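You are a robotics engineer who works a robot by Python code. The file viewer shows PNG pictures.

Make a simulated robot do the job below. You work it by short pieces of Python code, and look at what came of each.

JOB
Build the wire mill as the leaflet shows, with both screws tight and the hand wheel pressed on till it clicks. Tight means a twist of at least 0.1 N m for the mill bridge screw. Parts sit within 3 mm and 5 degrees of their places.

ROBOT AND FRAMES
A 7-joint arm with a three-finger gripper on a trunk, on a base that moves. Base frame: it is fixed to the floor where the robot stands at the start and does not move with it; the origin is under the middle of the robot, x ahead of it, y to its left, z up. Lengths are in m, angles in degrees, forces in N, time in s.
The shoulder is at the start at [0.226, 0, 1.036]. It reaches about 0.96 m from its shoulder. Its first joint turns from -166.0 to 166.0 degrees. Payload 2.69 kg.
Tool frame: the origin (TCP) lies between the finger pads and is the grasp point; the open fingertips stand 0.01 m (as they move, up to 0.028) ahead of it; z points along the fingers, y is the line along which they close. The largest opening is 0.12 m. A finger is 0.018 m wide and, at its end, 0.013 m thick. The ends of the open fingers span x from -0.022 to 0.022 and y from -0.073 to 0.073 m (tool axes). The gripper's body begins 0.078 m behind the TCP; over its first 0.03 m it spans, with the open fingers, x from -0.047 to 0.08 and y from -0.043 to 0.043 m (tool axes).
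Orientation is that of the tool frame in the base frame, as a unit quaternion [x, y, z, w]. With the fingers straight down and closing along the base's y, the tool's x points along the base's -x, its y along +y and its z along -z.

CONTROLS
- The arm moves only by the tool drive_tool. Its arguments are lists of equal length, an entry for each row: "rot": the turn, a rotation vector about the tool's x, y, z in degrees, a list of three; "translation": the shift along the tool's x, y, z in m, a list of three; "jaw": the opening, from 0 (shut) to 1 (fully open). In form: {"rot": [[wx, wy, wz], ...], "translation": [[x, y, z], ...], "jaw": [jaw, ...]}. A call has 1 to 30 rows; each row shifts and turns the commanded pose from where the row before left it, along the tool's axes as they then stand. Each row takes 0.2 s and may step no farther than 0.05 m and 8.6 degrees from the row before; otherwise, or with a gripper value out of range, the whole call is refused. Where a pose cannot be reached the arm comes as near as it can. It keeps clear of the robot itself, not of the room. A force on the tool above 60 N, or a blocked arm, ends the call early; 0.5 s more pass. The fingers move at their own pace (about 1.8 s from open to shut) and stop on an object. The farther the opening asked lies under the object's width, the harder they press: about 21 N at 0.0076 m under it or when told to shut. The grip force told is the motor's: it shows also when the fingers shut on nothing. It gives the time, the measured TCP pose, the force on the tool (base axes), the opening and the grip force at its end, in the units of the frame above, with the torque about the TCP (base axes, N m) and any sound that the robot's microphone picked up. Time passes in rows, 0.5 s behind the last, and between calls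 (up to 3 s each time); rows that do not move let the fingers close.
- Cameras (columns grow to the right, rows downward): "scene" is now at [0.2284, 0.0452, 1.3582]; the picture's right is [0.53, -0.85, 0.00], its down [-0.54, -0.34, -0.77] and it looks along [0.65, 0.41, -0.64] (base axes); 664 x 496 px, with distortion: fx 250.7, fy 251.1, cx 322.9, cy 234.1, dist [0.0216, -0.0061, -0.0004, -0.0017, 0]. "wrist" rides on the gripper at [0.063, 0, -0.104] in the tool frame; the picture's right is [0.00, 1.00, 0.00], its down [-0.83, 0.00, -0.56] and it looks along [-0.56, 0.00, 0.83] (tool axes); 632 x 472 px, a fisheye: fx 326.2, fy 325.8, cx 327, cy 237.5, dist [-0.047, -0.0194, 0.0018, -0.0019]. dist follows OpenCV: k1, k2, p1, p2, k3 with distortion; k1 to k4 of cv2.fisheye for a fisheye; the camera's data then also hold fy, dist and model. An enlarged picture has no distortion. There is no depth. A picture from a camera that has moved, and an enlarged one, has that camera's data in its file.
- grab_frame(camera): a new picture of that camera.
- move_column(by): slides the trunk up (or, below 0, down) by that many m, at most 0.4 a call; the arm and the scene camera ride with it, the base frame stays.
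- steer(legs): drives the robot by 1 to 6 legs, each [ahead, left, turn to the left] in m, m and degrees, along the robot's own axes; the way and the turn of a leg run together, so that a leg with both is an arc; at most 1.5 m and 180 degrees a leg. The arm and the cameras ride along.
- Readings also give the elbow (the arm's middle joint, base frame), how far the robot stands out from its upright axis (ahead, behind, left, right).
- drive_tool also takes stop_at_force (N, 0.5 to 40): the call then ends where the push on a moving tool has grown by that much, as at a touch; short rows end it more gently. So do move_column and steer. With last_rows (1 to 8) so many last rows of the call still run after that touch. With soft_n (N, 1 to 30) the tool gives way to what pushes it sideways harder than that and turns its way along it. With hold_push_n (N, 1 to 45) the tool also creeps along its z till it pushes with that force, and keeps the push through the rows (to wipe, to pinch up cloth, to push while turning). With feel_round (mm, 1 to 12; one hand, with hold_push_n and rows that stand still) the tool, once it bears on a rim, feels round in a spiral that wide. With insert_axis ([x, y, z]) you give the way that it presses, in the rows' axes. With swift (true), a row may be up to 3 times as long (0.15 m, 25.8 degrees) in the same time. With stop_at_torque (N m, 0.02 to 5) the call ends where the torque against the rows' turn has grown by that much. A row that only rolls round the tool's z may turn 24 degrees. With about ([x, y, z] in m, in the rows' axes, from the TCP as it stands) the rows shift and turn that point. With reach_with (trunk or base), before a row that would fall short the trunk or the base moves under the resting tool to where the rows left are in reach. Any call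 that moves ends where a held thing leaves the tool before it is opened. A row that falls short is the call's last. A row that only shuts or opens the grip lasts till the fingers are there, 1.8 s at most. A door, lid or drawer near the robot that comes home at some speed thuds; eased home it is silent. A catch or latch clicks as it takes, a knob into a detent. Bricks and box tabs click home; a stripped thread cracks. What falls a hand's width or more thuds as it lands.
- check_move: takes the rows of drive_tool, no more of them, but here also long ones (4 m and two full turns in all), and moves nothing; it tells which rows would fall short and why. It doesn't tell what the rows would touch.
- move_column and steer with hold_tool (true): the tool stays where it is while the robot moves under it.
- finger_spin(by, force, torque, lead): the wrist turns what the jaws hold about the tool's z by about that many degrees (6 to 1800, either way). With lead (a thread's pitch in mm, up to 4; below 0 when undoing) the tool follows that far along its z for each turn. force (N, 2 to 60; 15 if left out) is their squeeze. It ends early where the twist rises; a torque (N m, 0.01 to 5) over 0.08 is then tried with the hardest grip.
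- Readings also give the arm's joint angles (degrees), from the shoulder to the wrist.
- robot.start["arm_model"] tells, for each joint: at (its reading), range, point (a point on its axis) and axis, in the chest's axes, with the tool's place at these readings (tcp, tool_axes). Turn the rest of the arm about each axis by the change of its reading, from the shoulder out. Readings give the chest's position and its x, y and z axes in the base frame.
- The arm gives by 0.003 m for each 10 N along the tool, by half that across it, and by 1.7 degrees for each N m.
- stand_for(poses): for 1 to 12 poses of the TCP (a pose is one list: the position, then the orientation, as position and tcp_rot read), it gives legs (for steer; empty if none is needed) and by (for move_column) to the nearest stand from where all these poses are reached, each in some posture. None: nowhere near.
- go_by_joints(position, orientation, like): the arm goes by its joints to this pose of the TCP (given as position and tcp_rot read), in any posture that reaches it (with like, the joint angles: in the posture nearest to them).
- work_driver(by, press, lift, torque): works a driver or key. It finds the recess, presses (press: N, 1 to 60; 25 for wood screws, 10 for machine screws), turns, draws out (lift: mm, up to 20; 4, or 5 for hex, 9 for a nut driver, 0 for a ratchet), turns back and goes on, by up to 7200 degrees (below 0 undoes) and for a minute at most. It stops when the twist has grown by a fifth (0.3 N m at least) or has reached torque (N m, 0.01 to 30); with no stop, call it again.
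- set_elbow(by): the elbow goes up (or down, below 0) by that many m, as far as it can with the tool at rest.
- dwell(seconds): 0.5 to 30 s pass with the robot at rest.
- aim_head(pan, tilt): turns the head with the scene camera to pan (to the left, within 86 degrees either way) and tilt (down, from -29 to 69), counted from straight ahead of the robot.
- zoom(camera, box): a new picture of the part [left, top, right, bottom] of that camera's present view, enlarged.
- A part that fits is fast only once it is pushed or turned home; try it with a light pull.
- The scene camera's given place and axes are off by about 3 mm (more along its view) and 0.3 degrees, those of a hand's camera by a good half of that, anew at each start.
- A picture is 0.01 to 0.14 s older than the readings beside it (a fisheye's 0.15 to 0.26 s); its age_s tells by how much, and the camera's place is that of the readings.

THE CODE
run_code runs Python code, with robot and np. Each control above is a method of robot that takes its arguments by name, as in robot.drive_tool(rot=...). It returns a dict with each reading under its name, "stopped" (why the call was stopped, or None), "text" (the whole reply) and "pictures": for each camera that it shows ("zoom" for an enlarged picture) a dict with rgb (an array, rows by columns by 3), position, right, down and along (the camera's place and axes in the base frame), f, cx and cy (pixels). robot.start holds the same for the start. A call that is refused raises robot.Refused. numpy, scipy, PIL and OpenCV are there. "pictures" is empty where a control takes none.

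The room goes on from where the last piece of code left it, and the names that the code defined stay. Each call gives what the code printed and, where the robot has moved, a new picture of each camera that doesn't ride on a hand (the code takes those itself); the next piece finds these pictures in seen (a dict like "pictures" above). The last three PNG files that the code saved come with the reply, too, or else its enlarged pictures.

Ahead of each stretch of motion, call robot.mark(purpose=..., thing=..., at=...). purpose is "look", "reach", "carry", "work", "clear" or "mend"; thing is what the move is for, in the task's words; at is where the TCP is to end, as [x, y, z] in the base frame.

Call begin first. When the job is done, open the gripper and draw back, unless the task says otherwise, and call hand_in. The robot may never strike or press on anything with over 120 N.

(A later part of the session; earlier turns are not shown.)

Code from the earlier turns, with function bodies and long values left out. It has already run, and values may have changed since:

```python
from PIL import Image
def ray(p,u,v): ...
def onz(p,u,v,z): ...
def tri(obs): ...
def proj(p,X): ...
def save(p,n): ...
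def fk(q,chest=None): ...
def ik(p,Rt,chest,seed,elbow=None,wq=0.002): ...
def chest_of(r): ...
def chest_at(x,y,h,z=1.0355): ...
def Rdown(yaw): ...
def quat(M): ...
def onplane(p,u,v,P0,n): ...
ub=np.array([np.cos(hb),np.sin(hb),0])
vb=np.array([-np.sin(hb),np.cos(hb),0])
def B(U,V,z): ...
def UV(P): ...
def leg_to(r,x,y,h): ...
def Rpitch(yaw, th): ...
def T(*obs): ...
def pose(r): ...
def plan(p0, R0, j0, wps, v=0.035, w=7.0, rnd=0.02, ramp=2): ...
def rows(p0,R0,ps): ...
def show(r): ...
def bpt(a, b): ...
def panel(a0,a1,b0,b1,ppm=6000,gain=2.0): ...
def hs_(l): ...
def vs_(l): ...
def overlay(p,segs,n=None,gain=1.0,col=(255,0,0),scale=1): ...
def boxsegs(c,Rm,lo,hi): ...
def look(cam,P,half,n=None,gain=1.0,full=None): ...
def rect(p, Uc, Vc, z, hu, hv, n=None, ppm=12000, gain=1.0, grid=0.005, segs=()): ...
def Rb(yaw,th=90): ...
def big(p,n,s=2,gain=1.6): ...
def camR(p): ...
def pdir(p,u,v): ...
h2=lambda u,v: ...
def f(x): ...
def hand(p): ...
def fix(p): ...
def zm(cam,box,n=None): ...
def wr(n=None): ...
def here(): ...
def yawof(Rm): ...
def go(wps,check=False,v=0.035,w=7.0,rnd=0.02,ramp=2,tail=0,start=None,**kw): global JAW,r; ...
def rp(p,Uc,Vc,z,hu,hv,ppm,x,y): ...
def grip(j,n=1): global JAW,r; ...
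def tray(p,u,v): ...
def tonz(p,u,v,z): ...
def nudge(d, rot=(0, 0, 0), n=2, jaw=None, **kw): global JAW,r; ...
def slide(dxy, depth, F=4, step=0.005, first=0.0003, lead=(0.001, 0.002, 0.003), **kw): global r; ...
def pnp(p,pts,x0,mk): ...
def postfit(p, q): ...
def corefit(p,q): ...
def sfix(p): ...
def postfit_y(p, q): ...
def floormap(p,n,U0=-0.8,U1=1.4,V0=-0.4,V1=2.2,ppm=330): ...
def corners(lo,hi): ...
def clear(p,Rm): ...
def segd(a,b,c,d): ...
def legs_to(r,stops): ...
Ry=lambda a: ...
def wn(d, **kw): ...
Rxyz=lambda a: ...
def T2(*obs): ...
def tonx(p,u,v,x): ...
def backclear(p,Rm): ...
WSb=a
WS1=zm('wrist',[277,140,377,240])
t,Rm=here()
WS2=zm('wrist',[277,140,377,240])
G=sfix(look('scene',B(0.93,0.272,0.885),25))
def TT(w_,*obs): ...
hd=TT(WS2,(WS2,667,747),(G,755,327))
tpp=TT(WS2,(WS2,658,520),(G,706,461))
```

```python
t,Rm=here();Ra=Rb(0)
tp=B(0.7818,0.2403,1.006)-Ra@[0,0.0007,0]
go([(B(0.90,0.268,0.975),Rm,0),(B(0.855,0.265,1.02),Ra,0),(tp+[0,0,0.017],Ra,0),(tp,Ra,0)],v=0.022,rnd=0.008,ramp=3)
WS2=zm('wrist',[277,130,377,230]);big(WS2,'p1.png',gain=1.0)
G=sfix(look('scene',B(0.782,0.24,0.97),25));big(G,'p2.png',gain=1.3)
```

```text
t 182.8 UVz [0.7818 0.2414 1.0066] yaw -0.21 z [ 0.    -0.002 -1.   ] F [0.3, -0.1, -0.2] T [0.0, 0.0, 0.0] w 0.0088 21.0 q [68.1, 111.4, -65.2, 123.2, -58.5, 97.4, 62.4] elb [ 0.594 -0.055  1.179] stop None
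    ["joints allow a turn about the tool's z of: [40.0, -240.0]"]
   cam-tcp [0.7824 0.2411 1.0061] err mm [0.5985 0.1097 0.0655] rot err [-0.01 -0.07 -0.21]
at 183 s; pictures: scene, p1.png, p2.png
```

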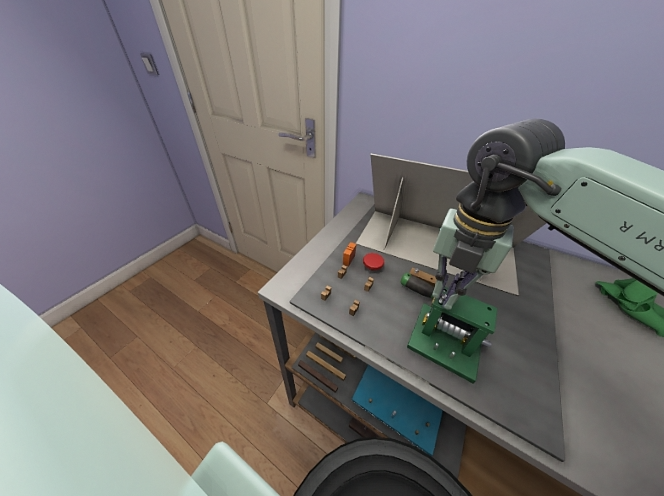

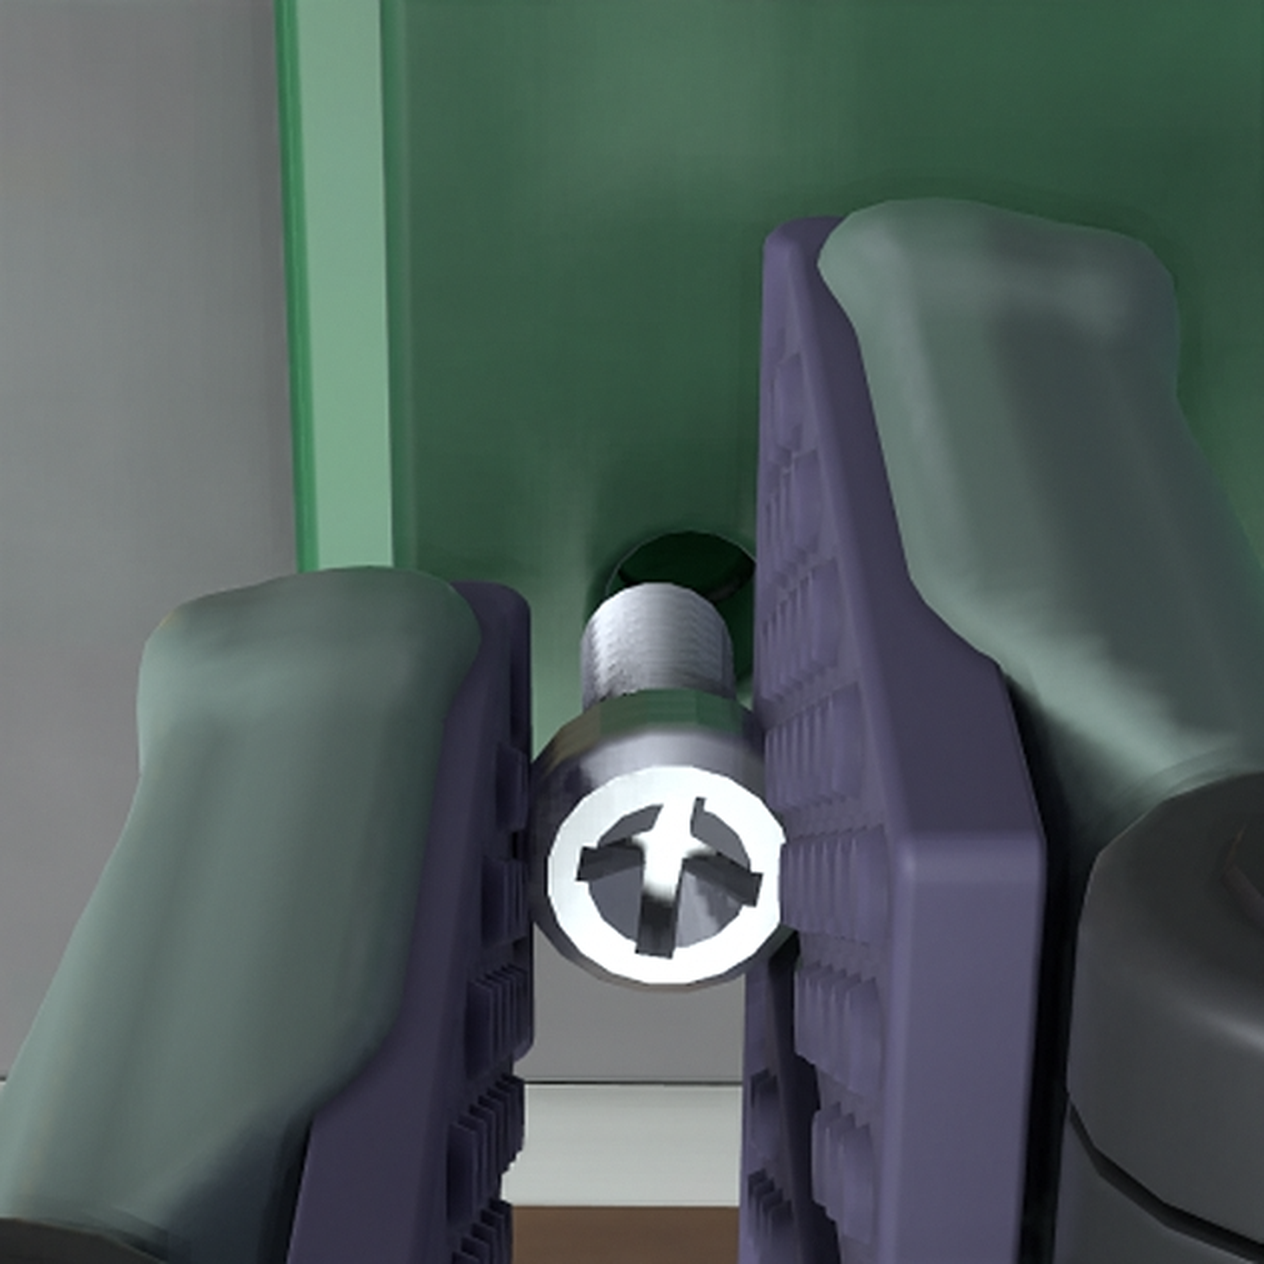

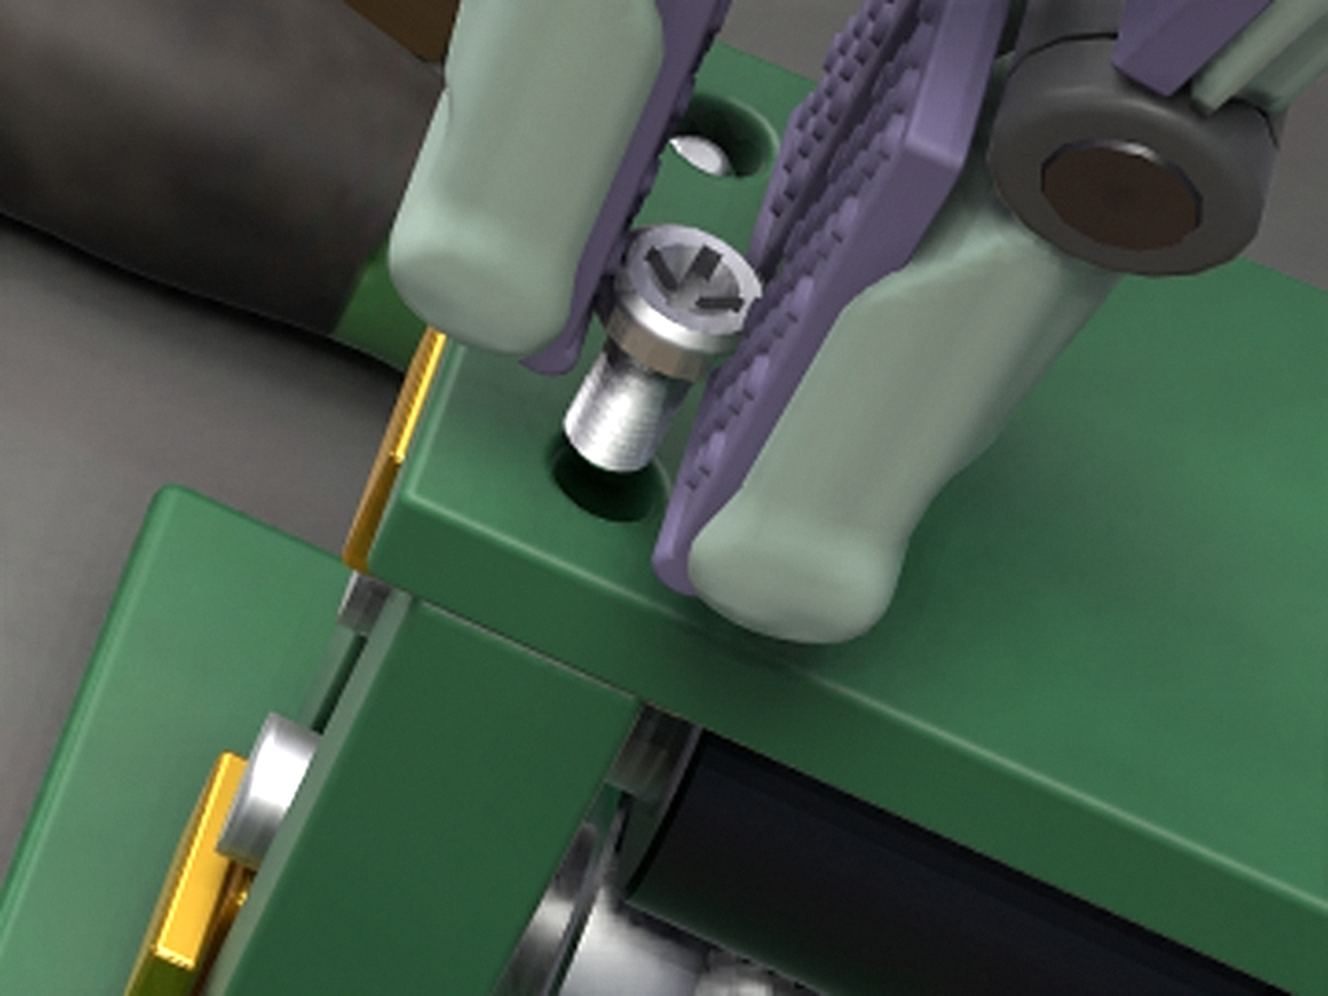

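```python
hl=TT(WS2,(WS2,690,608),(G,610,477));tpp=TT(WS2,(WS2,658,651),(G,611,440));hd=TT(WS2,(WS2,670,875),(G,693,280));print(hl,tpp,hd);d=(hl[0]-tpp[0])/1000;print(d)
nudge([d[0],0.0013,d[2]-0.0012],n=2,stop_at_force=3)
WS2=zm('wrist',[277,130,377,230],'p1.png')
G=sfix(look('scene',B(0.782,0.24,0.97),25,'p2.png',gain=1.3))
```

```text
(array([ 0.1361,  1.6731, 42.4356]), [0.0003, 0.0003]) (array([-0.071 ,  0.5291, 38.6046]), [0.0002, 0.0002]) (array([-0.4623,  0.7508, 19.9315]), [0.0003, 0.0003])
[0.0002 0.0011 0.0038]
t 183.6 UVz [0.7836 0.2398 1.0063] yaw -0.21 z [ 0.    -0.002 -1.   ] F [-0.2, 0.5, 0.8] T [-0.01, -0.02, -0.01] w 0.0088 20.5 q [68.1, 111.2, -65.5, 123.2, -58.9, 97.3, 62.2] elb [ 0.59  -0.057  1.177] stop None
    ["joints allow a turn about the tool's z of: [40.0, -240.0]"]
   cam-tcp [0.783  0.2394 1.0056] -0.23 [ 0.0004 -0.0002 -1.    ]
at 184 s; pictures: scene, p1.png, p2.png
```

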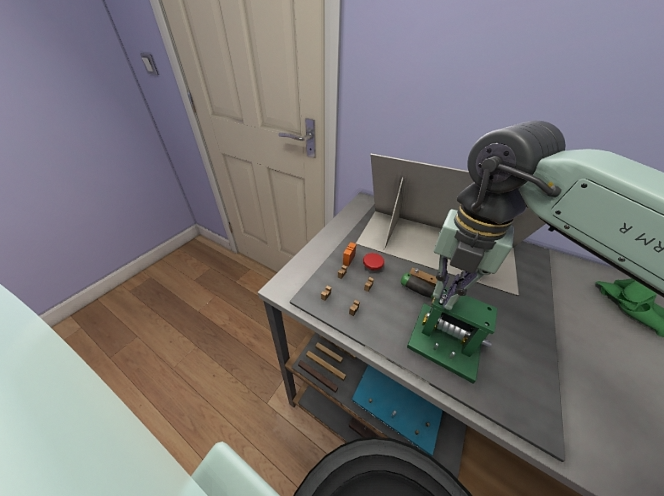

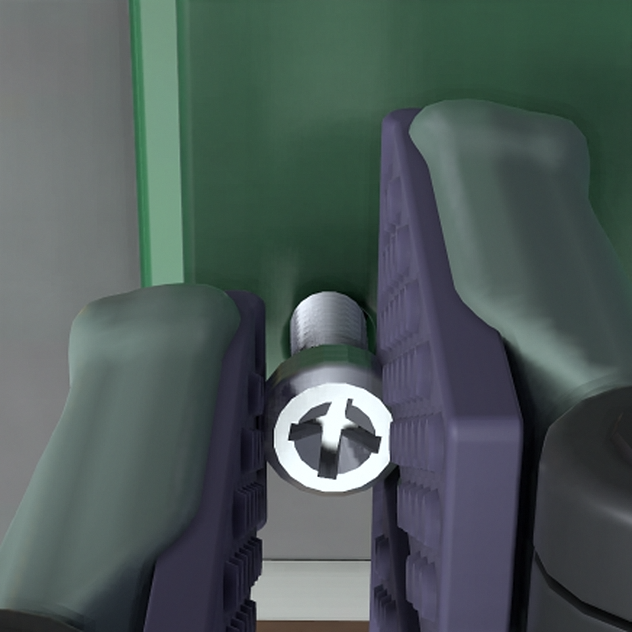

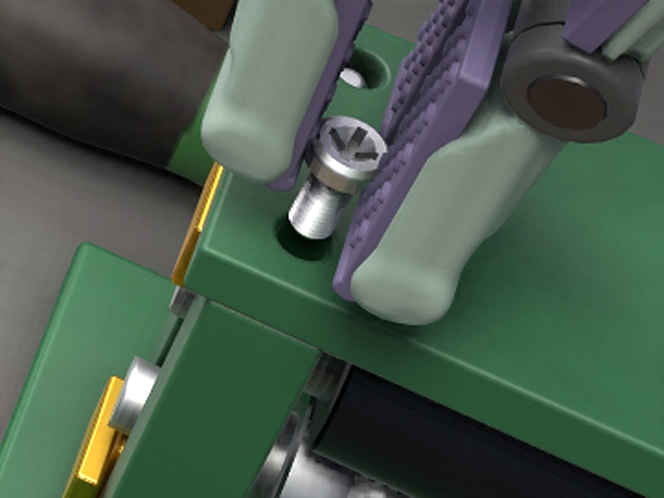

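```python
def TT1(w_,*obs):
    x,e=tri(obs);return w_['Rt'].T@(x-w_['tcp'])*1000,e
hl=TT1(WS2,(WS2,334,331),(G,305,238.5));tpp=TT1(WS2,(WS2,329,325.5),(G,311,222.5));print(hl,tpp);d=(hl[0]-tpp[0])/1000;print(d)
slide([d[0],0.0003],0.016,first=0.0003,F=3,step=0.003,lead=(0.001,0.002))
WS2=zm('wrist',[277,130,377,230],'p1.png')
G=sfix(look('scene',B(0.782,0.24,0.97),25,'p2.png',gain=1.3))
```

```text
(array([-1.513 ,  0.3569, 40.8926]), [0.0008, 0.0008]) (array([-0.1572,  0.1012, 38.8314]), [0.0006, 0.0006])
[-0.0014  0.0003  0.0021]
t 185.5 UVz [0.7817 0.2406 0.9965] yaw -0.21 z [ 0.002  0.    -1.   ] F [-0.1, 0.8, -0.4] T [0.0, 0.04, 0.0] w 0.0088 20.8 q [68.3, 110.7, -66.4, 124.3, -59.7, 96.4, 62.7] elb [ 0.592 -0.059  1.174] stop stopped in row 7: the force on the tool changed by as much as was asked; the commanded pose now lies on the row's line, as far along as the tool got
    ["joints allow a turn about the tool's z of: [40.0, -240.0]", "stopped in row 7: the force on the tool changed by as much as was asked; the commanded pose now lies on the row's line, as far along as the tool got"]
   cam-tcp [0.7814 0.2404 0.9955] -0.31 [ 0.0036  0.0005 -1.    ]
at 185 s; pictures: scene, p1.png, p2.png
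```

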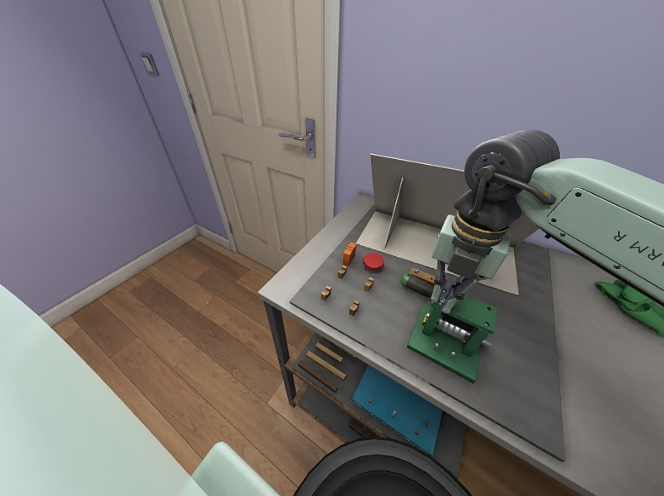

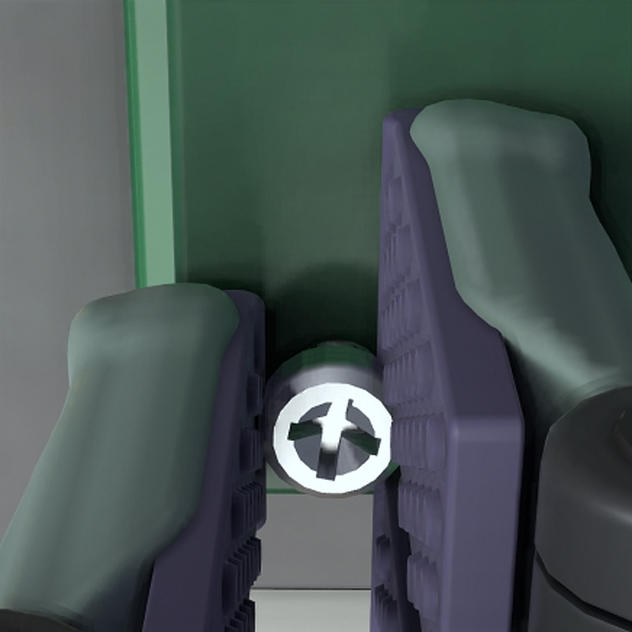

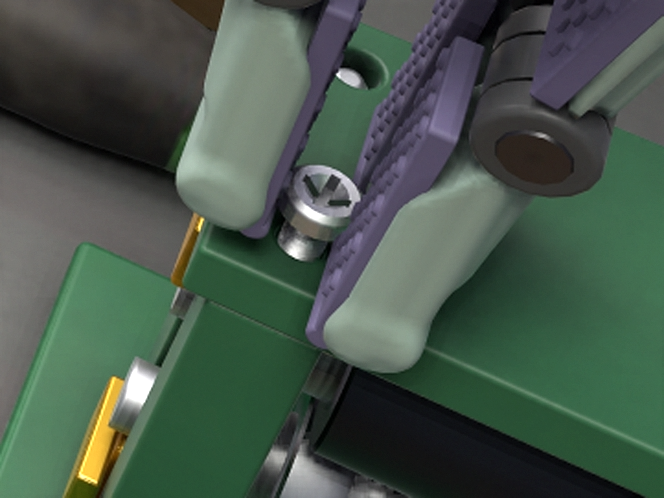

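```python
robot.mark(purpose='work',thing='first screw',at=B(0.7815,0.2405,0.9935).tolist())
def headz(tag=None):
    G=sfix(look('scene',B(*SC,0.97),25,tag,gain=1.3));return G
SC=(0.782,0.24)
r=robot.finger_spin(by=720,force=15,lead=1.0);show(r);JAW=r['grip_width']/0.12
WS2=zm('wrist',[277,130,377,230],'p1.png');G=headz('p2.png')
```

```text
t 247.7 UVz [0.7806 0.24   0.9947] yaw 121.68 z [-0.009  0.004 -1.   ] F [0.3, -0.2, -0.6] T [0.02, -0.02, 0.01] w 0.0156 0.1 q [62.0, 97.8, -60.6, 124.3, -65.4, 109.0, -52.8] elb [ 0.63  -0.065  1.1  ] stop None
    ['mean force: [-0.09, -0.19, 0.38]', 'fingers rolled: 720.0', 'strokes: 7']
at 248 s; pictures: scene, p1.png, p2.png
```

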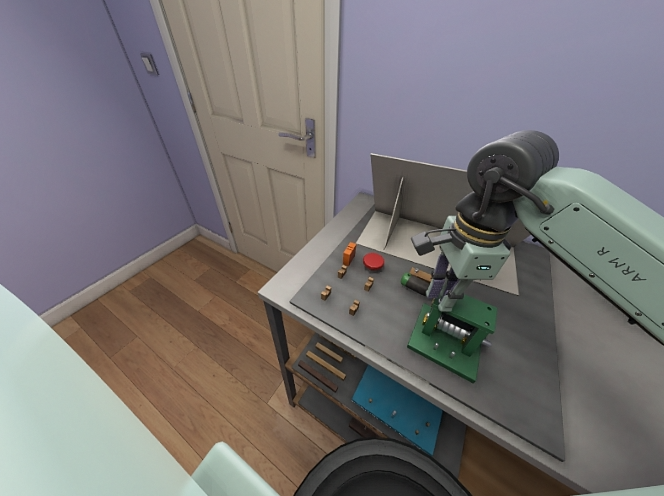

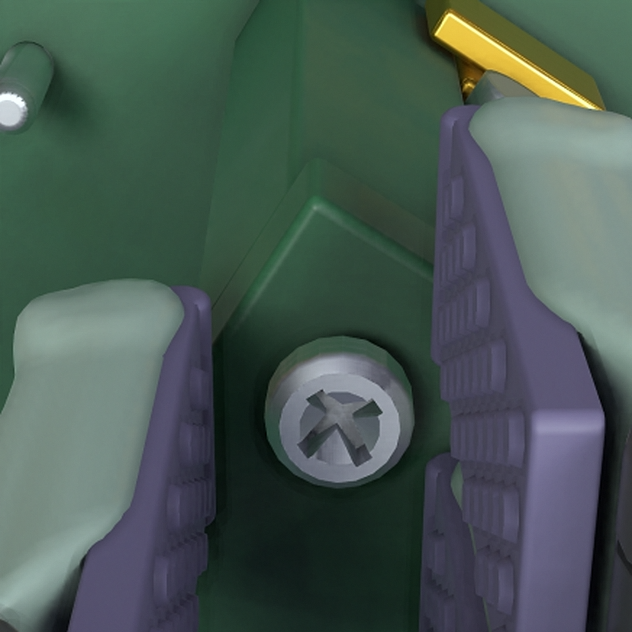

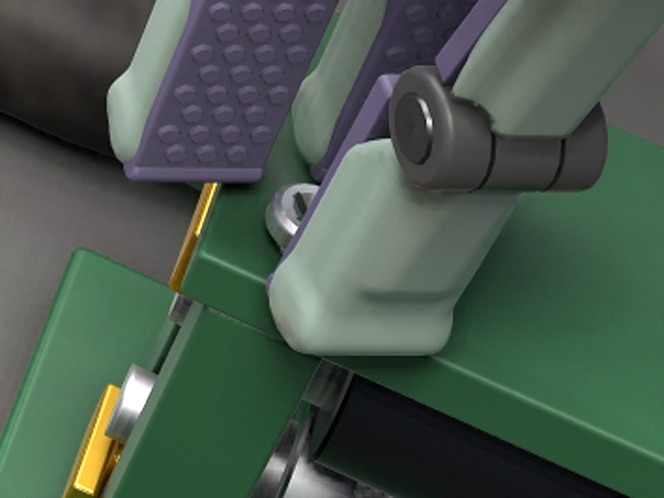

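```python
G=sfix(look('scene',B(0.782,0.24,0.97),14));big(G,'p2.png',gain=1.3)
zb=0.9645
cn=UV(onz(WS2,319,203,zb));print('corner',cn)
for z in (0.970,0.972,0.974,0.976): print(z,(UV(onz(WS2,340,425,z))-cn)*1000,np.linalg.norm(onz(WS2,401,425,z)-onz(WS2,279,425,z))*1000)
print(r['text'])
```

```text
corner [0.7726 0.251  0.9645]
0.97 [  9.1854 -11.6775   5.5   ] 8.916922869352081
0.972 [  8.6579 -10.8608   7.5   ] 8.778668753973534
0.974 [  8.1305 -10.0441   9.5   ] 8.640414638594905
0.976 [ 7.603  -9.2274 11.5   ] 8.502160523216348
time_s: 247.7
position: [0.7303, 0.3655, 0.9947]
tcp_rot: [0.413, 0.91, 0.0, -0.005]
contact_force: [0.3, -0.2, -0.6]
mean force: [-0.09, -0.19, 0.38]
torque: [0.02, -0.02, 0.01]
grip_width: 0.0156
grasp_force: 0.1
joint angles: [62.0, 97.8, -60.6, 124.3, -65.4, 109.0, -52.8]
elbow: [0.6326, 0.0398, 1.0996]
trunk travel left (down, up): [-0.612, 0.001]
robot x, y, heading: [0.1704, 0.2632, 9.9]
stands out: [0.622, 0.306, 0.306, 0.367]
chest position: [0.2928, 0.287, 1.0321]
chest axes: [[0.9853, 0.1708, 0.0], [-0.1708, 0.9853, 0.0], [0.0, 0.0, 1.0]]
head pan, tilt: [32.0, 39.5]
fingers rolled: 720.0
strokes: 7
at 248 s; pictures: p2.png
```

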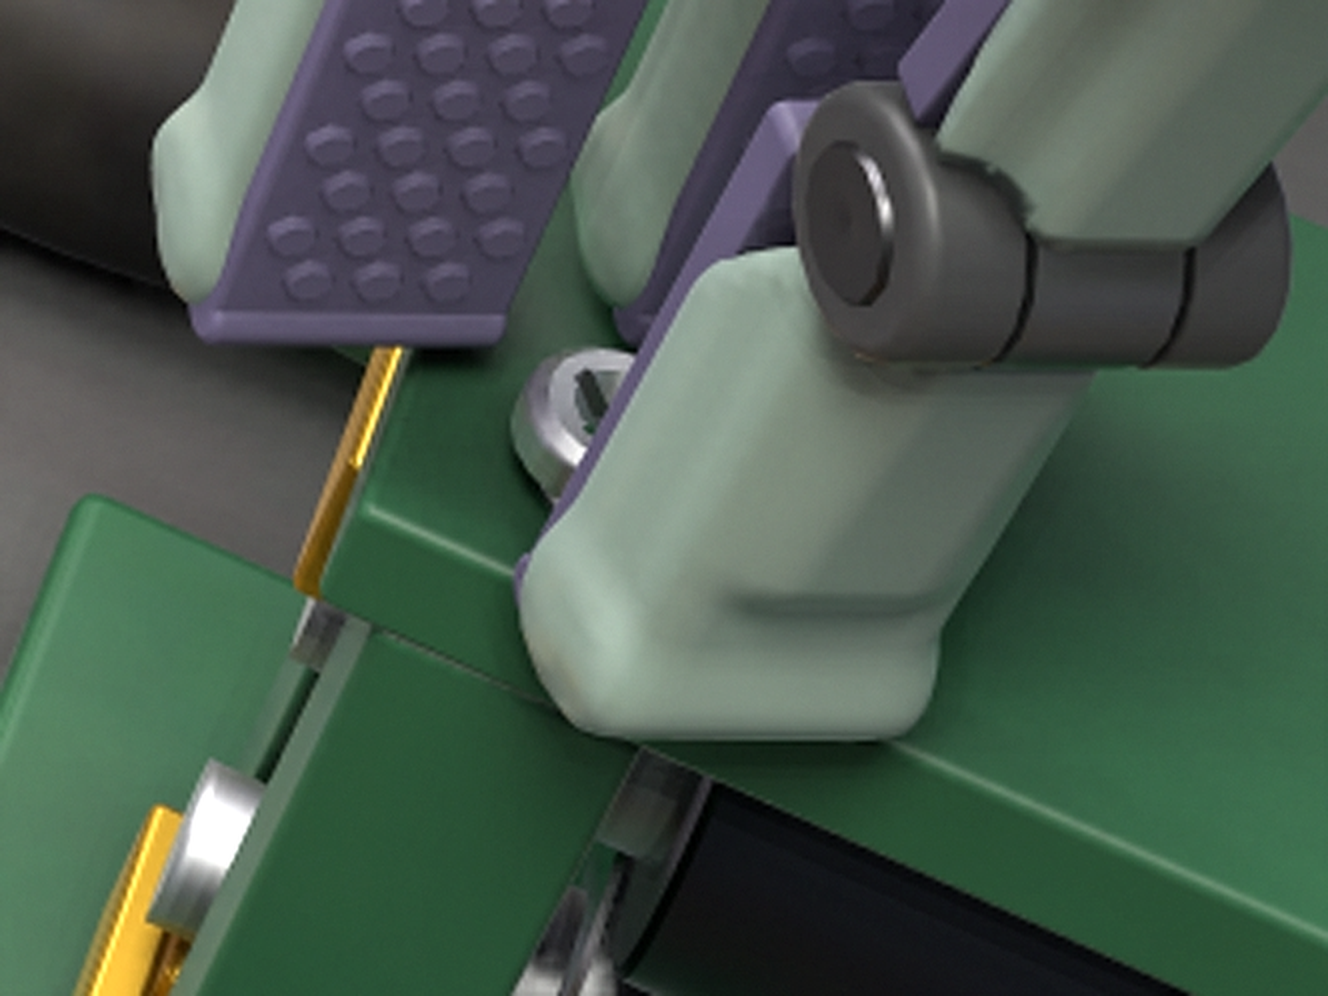

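```python
a=TT1(WS2,(WS2,340,425),(G,*h2(612,402)));b=TT1(WS2,(WS2,319,205),(G,*h2(368,510)));print(a,b,WS2['Rt']@(a[0]-b[0])@np.stack([ub,vb,[0,0,1]],1))
print(UV(WS2['tcp']))
```

```text
(array([ 0.4348,  1.4516, 21.0624]), [0.0005, 0.0005]) (array([13.1599, -0.1124, 30.0139]), [0.0003, 0.0003]) [  8.108  -10.0295   8.8415]
[0.7799 0.2399 0.9942]
at 248 s; pictures: none, as the robot has not moved
```

```python
r=robot.finger_spin(by=1440,force=15,lead=0.4);show(r);JAW=r['grip_width']/0.12
WS2=zm('wrist',[277,130,377,230],'p1.png');G=sfix(look('scene',B(0.782,0.24,0.97),20,'p2.png',gain=1.3));print(UV(WS2['tcp']))
```

```text
t 307.2 UVz [0.7819 0.2417 0.9913] yaw 31.1 z [-0.002  0.016 -1.   ] F [-0.7, 0.3, 0.0] T [0.02, -0.04, 0.0] w 0.0134 0.0 q [67.7, 107.7, -65.4, 124.6, -60.8, 98.0, 32.4] elb [ 0.596 -0.066  1.154] stop None
    ['mean force: [-0.23, 0.5, 0.3]', 'fingers rolled: 810.0', 'strokes: 8']
[0.781  0.2395 0.9917]
at 307 s; pictures: scene, p1.png, p2.png
```

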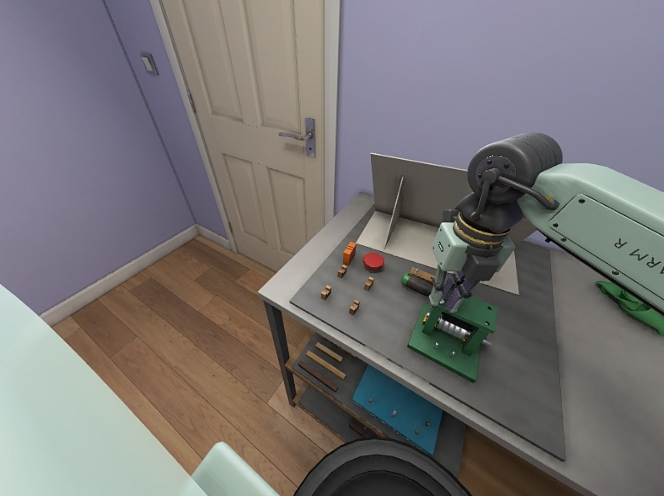

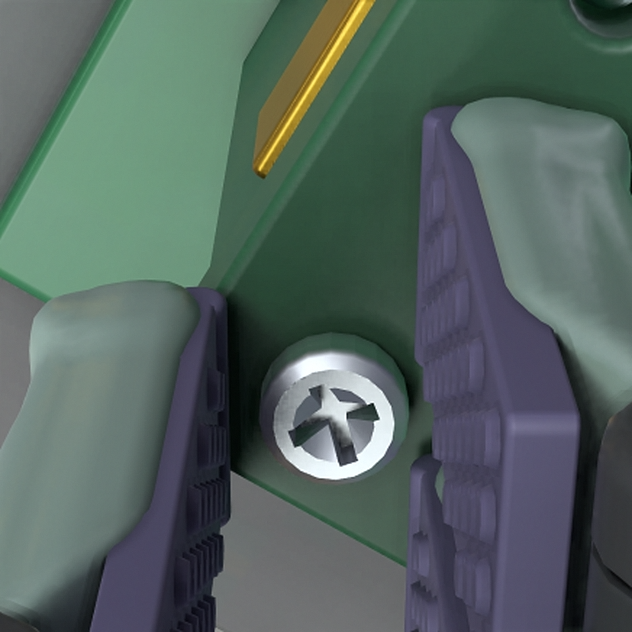

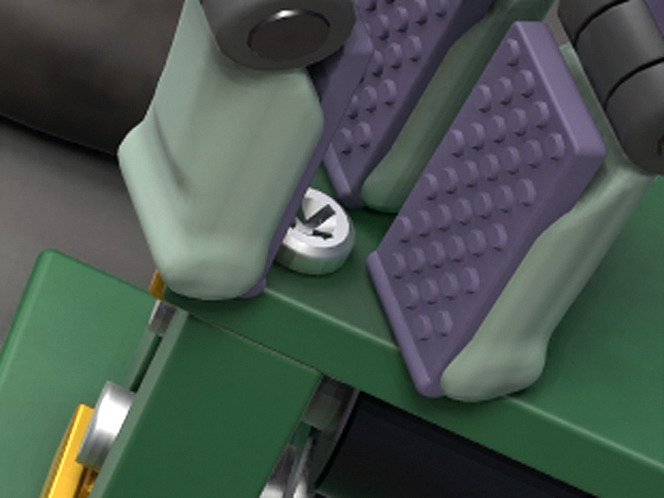

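```python
a=TT1(WS2,(WS2,334,424),(G,314,221));print(a,UV(WS2['tcp']+WS2['Rt']@a[0]/1000))
t,Rm=here();hp=t+Rm@np.array([0,0.0011,0.021]);Rn=Rb(yawof(Rm))
go([(hp+[0,0,0.0025]-Rn@[0,0.0011,0.021],Rn,0.13)],ramp=0)
r=robot.finger_spin(by=900,force=15,lead=1.0);show(r);JAW=r['grip_width']/0.12
WS2=zm('wrist',[277,130,377,230],'p1.png');G=sfix(look('scene',B(0.782,0.24,0.97),20,'p2.png',gain=1.3));print(UV(WS2['tcp']))
```

```text
(array([-0.1498,  0.4296, 22.0108]), [0.0006, 0.0006]) [0.7811 0.2394 0.9697]
t 307.9 UVz [0.7811 0.2409 0.9943] yaw 30.99 z [ 0.002 -0.006 -1.   ] F [-0.8, -0.1, 0.0] T [-0.01, 0.02, 0.02] w 0.0171 0.1 q [67.2, 108.5, -65.4, 124.5, -60.8, 98.5, 32.7] elb [ 0.597 -0.065  1.16 ] stop None
    ["joints allow a turn about the tool's z of: [50.0, -210.0]"]
   cam-tcp [0.7822 0.2409 0.9935] err mm [ 1.2777  1.0425 -0.697 ] rot err [-0.1  -0.14  0.09]
t 362.5 UVz [0.7821 0.2408 0.9927] yaw 150.69 z [-0.005 -0.005 -1.   ] F [0.2, -0.5, 0.2] T [0.0, 0.0, 0.03] w 0.0131 0.0 q [59.1, 92.7, -58.4, 124.7, -68.2, 114.1, -79.4] elb [ 0.649 -0.058  1.068] stop it turns too hard, or the strokes slip, at about 0.17 N m
    ['mean force: [0.1, -0.29, 0.29]', 'fingers rolled: 343.0', 'strokes: 7', 'stopped: it turns too hard, or the strokes slip, at about 0.17 N m']
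[0.779  0.2405 0.9905]
at 363 s; pictures: scene, p1.png, p2.png
```

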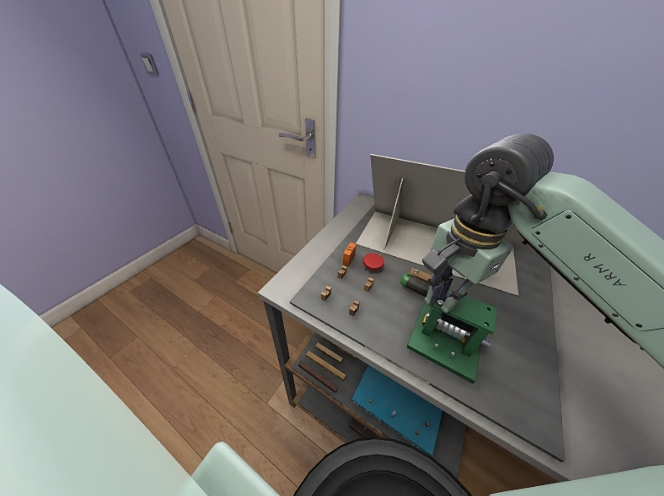

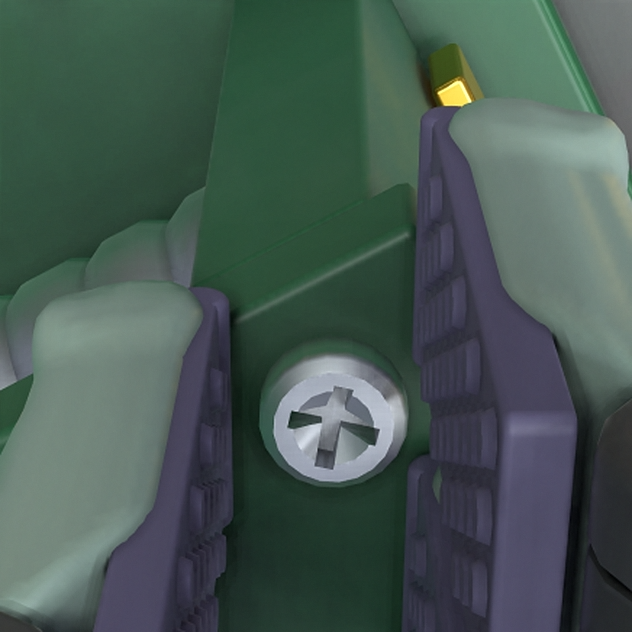

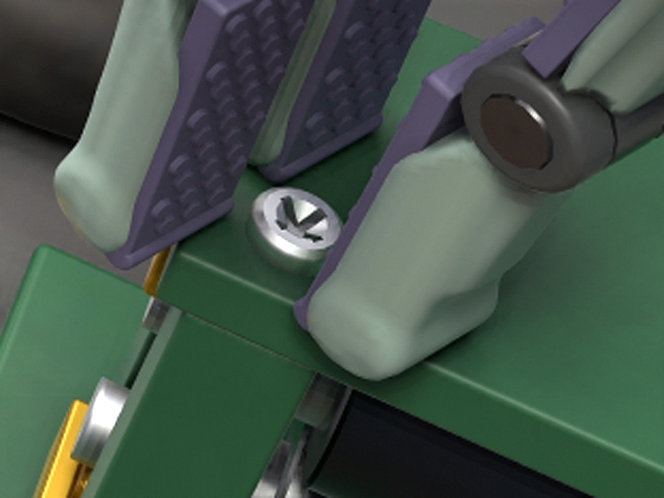

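```python
G=sfix(look('scene',B(0.782,0.24,0.965),14));big(G,'p2.png',gain=1.3)
a=zm('wrist',[302,170,352,215]);big(a,'p1.png',gain=1.6)
```

```text
at 363 s; pictures: p2.png, p1.png
```

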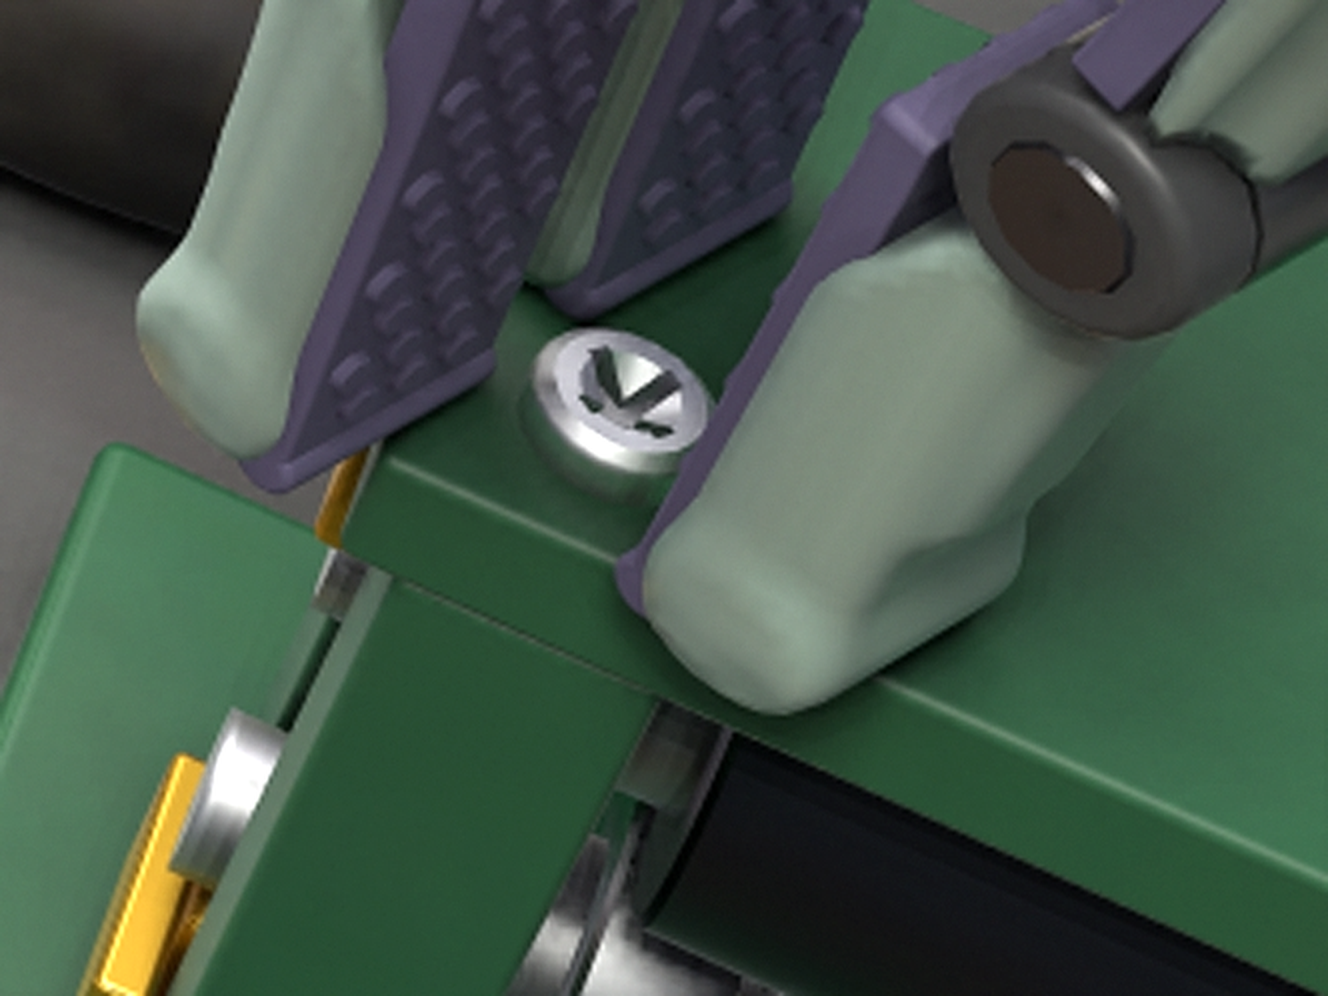

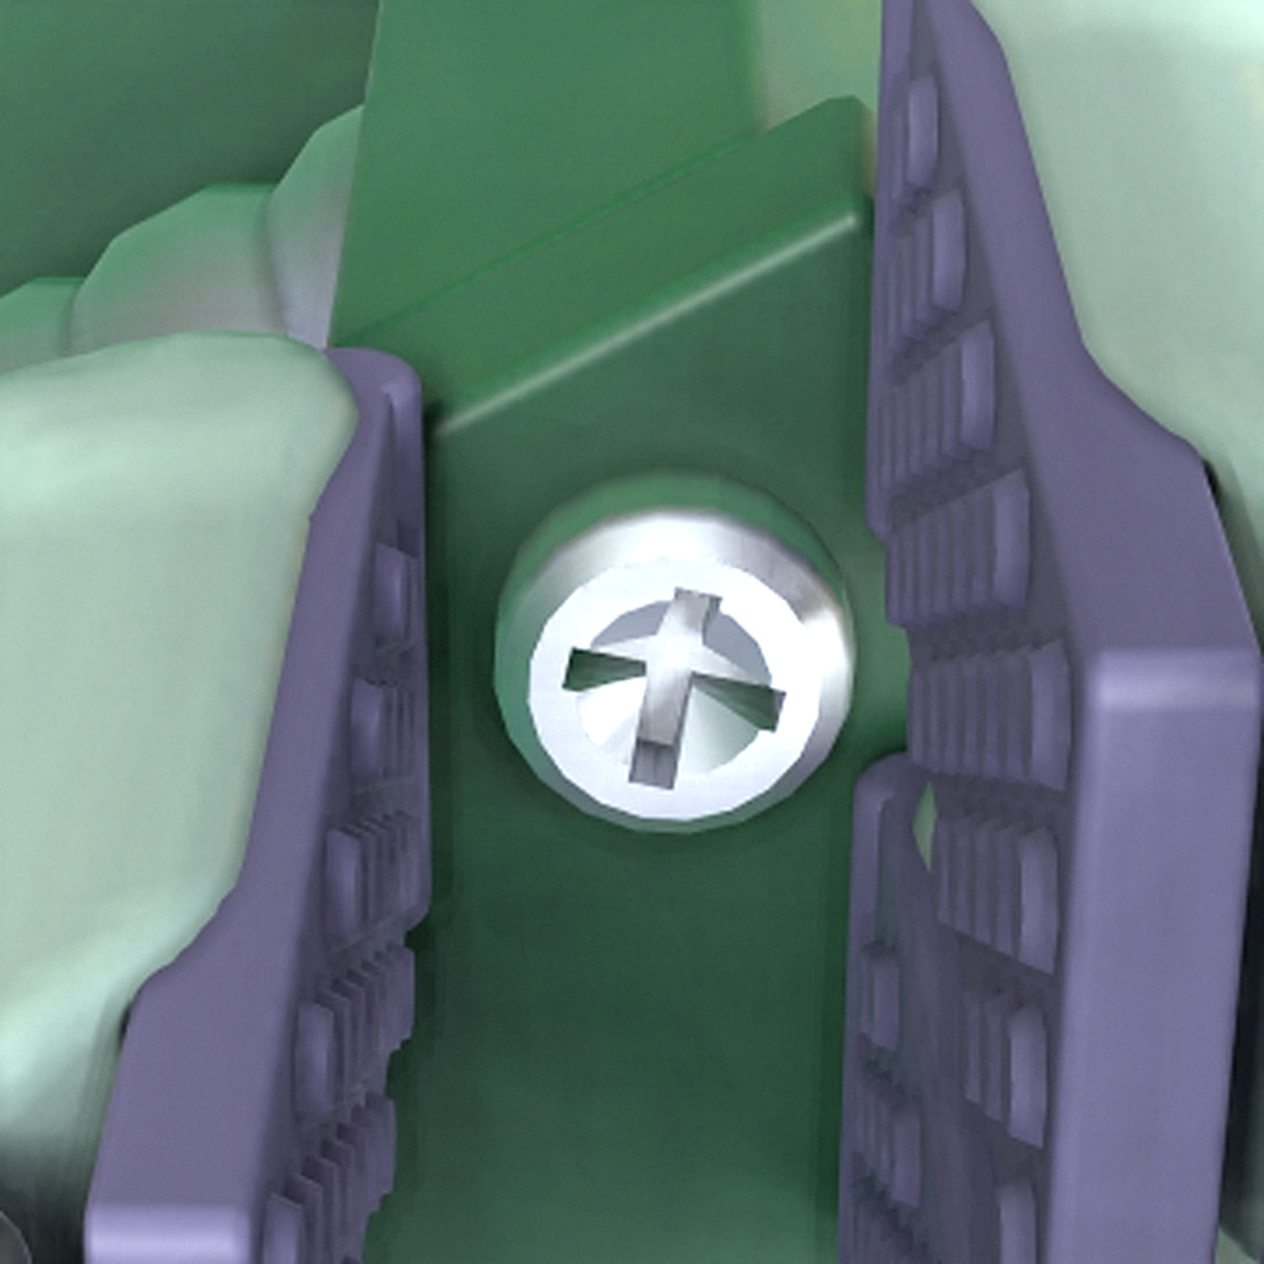

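```python
h_,e1=T2((a,672,689),(G,628,394));c_,e2=T2((a,857,213),(G,392,458));print(h_,c_,(h_-c_)*1000,e1,e2)
# thickness: where does the lower rim (r 5.25) lie?
for dz in (0.0035,0.004,0.0045,0.005):
    X=UV(onz(a,*h2(676,470),h_[2]-dz));H=UV(onz(a,*h2(672,689),h_[2]));print(dz,np.linalg.norm((X-H)[:2])*1000,np.linalg.norm(onz(a,*h2(493,670),h_[2]-0.002)-onz(a,*h2(855,670),h_[2]-0.002))*500)
```

```text
[0.7789 0.2412 0.9713] [0.7699 0.2519 0.9676] [  8.9769 -10.6923   3.653 ] [0.0002, 0.0002] [0.0003, 0.0003]
0.0035 5.3025770567164585 5.323590229817784
0.004 5.083882067283639 5.323590229817784
0.0045 4.865191360803645 5.323590229817784
0.005 4.646505542016047 5.323590229817784
at 363 s; pictures: none, as the robot has not moved
```

```python
def twist(deg,n,Tmax,ab=(0,0.001,0)):
    global r
    r=robot.drive_tool(rot=[[0,0,deg/n]]*n,translation=[[0,0,0]]*n,jaw=[JAW]*n,about=list(ab),stop_at_torque=Tmax);show(r)
def cross(n):
    a=zm('wrist',[302,170,352,215]);Image.fromarray(np.clip(a['rgb']*1.3,0,255).astype(np.uint8)).save(n);print('hand yaw',round(yawof(a['Rt']),1));return a
grip(0.0);cross('p1.png')
twist(16,8,0.3);cross('p2.png')
```

```text
t 363.3 UVz [0.7825 0.2407 0.9925] yaw 150.8 z [-0.003 -0.006 -1.   ] F [1.3, -0.1, -1.1] T [0.01, 0.0, 0.04] w 0.0088 21.1 q [59.1, 92.7, -58.4, 124.7, -68.2, 114.1, -79.5] elb [ 0.647 -0.059  1.071] stop None
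    ['mean force: [0.46, -0.27, 0.02]', "joints allow a turn about the tool's z of: [150.0, -90.0]"]
hand yaw 150.9
t 365.2 UVz [0.782  0.2405 0.9925] yaw 135.33 z [-0.008 -0.004 -1.   ] F [-0.7, -0.5, 0.1] T [0.04, 0.0, 0.09] w 0.0083 20.7 q [66.0, 105.2, -64.7, 124.6, -62.5, 101.2, -70.2] elb [ 0.61  -0.064  1.143] stop None
    ["joints allow a turn about the tool's z of: [70.0, -110.0]"]
hand yaw 135.4
at 365 s; pictures: scene, p1.png, p2.png
```

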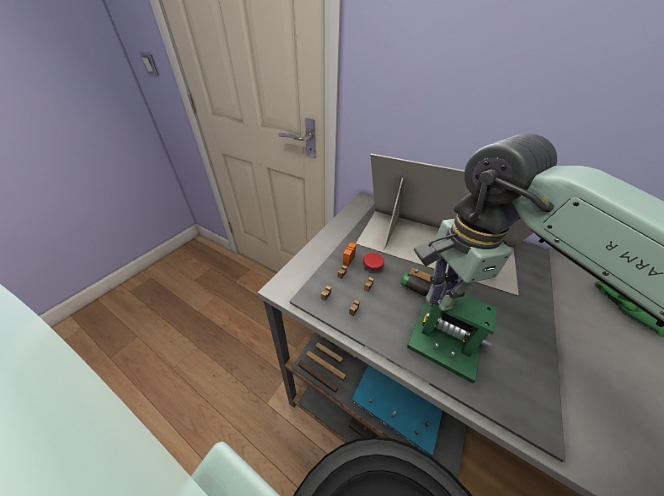

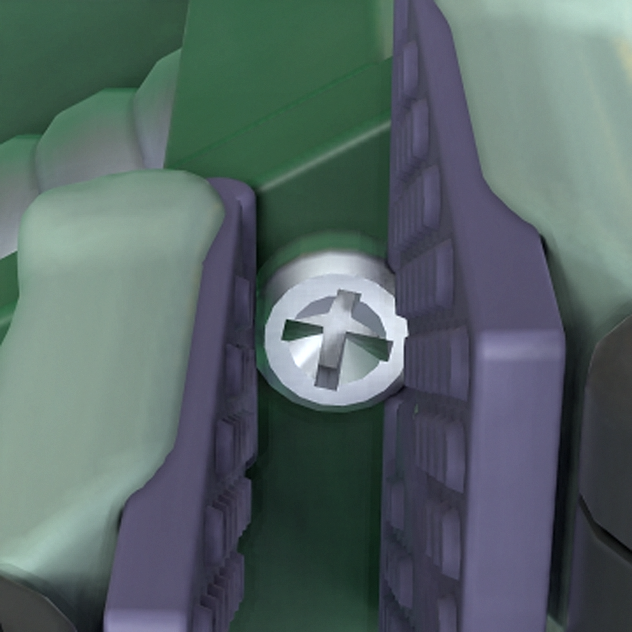

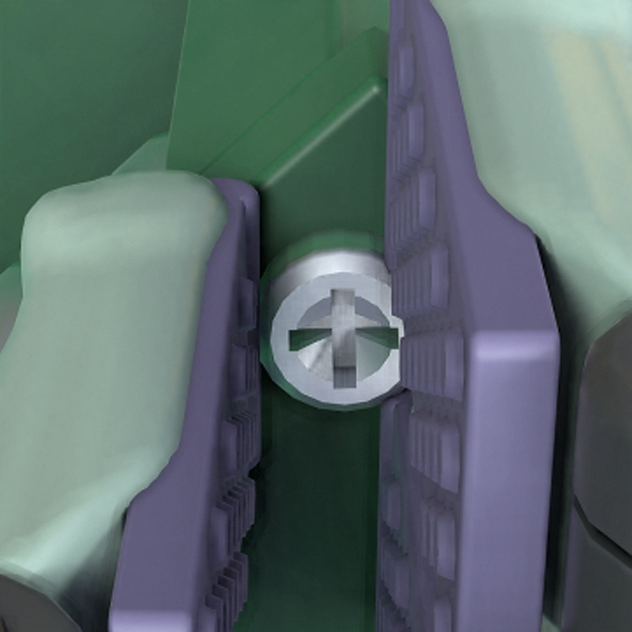

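```python
for i in range(3):
    r=robot.dwell(seconds=0.5); print(r['time_s'],r['contact_force'],r['torque'])
print(r['text'])
a=cross('c.png'); p=wr('w.png')
```

```text
365.7 [-0.6, -0.5, 0.4] [-0.01, -0.03, 0.1]
366.2 [-0.3, -0.2, -0.8] [-0.02, -0.02, 0.08]
366.7 [0.6, 0.9, 0.3] [0.01, -0.02, 0.07]
time_s: 366.7
position: [0.7316, 0.3663, 0.9925]
tcp_rot: [0.306, 0.952, -0.002, -0.002]
contact_force: [0.6, 0.9, 0.3]
mean force: [0.19, 0.43, -0.29]
torque: [0.01, -0.02, 0.07]
grip_width: 0.0083
grasp_force: 20.4
joint angles: [66.0, 105.3, -64.8, 124.6, -62.4, 101.2, -69.8]
elbow: [0.6126, 0.0377, 1.1431]
trunk travel left (down, up): [-0.612, 0.002]
robot x, y, heading: [0.1704, 0.2632, 9.9]
stands out: [0.621, 0.306, 0.306, 0.366]
chest position: [0.2935, 0.287, 1.033]
chest axes: [[0.9853, 0.1708, 0.0], [-0.1708, 0.9853, 0.0], [0.0, 0.0, 1.0]]
head pan, tilt: [32.0, 39.5]
hand yaw 134.8
at 367 s; pictures: scene, c.png, w.png
```

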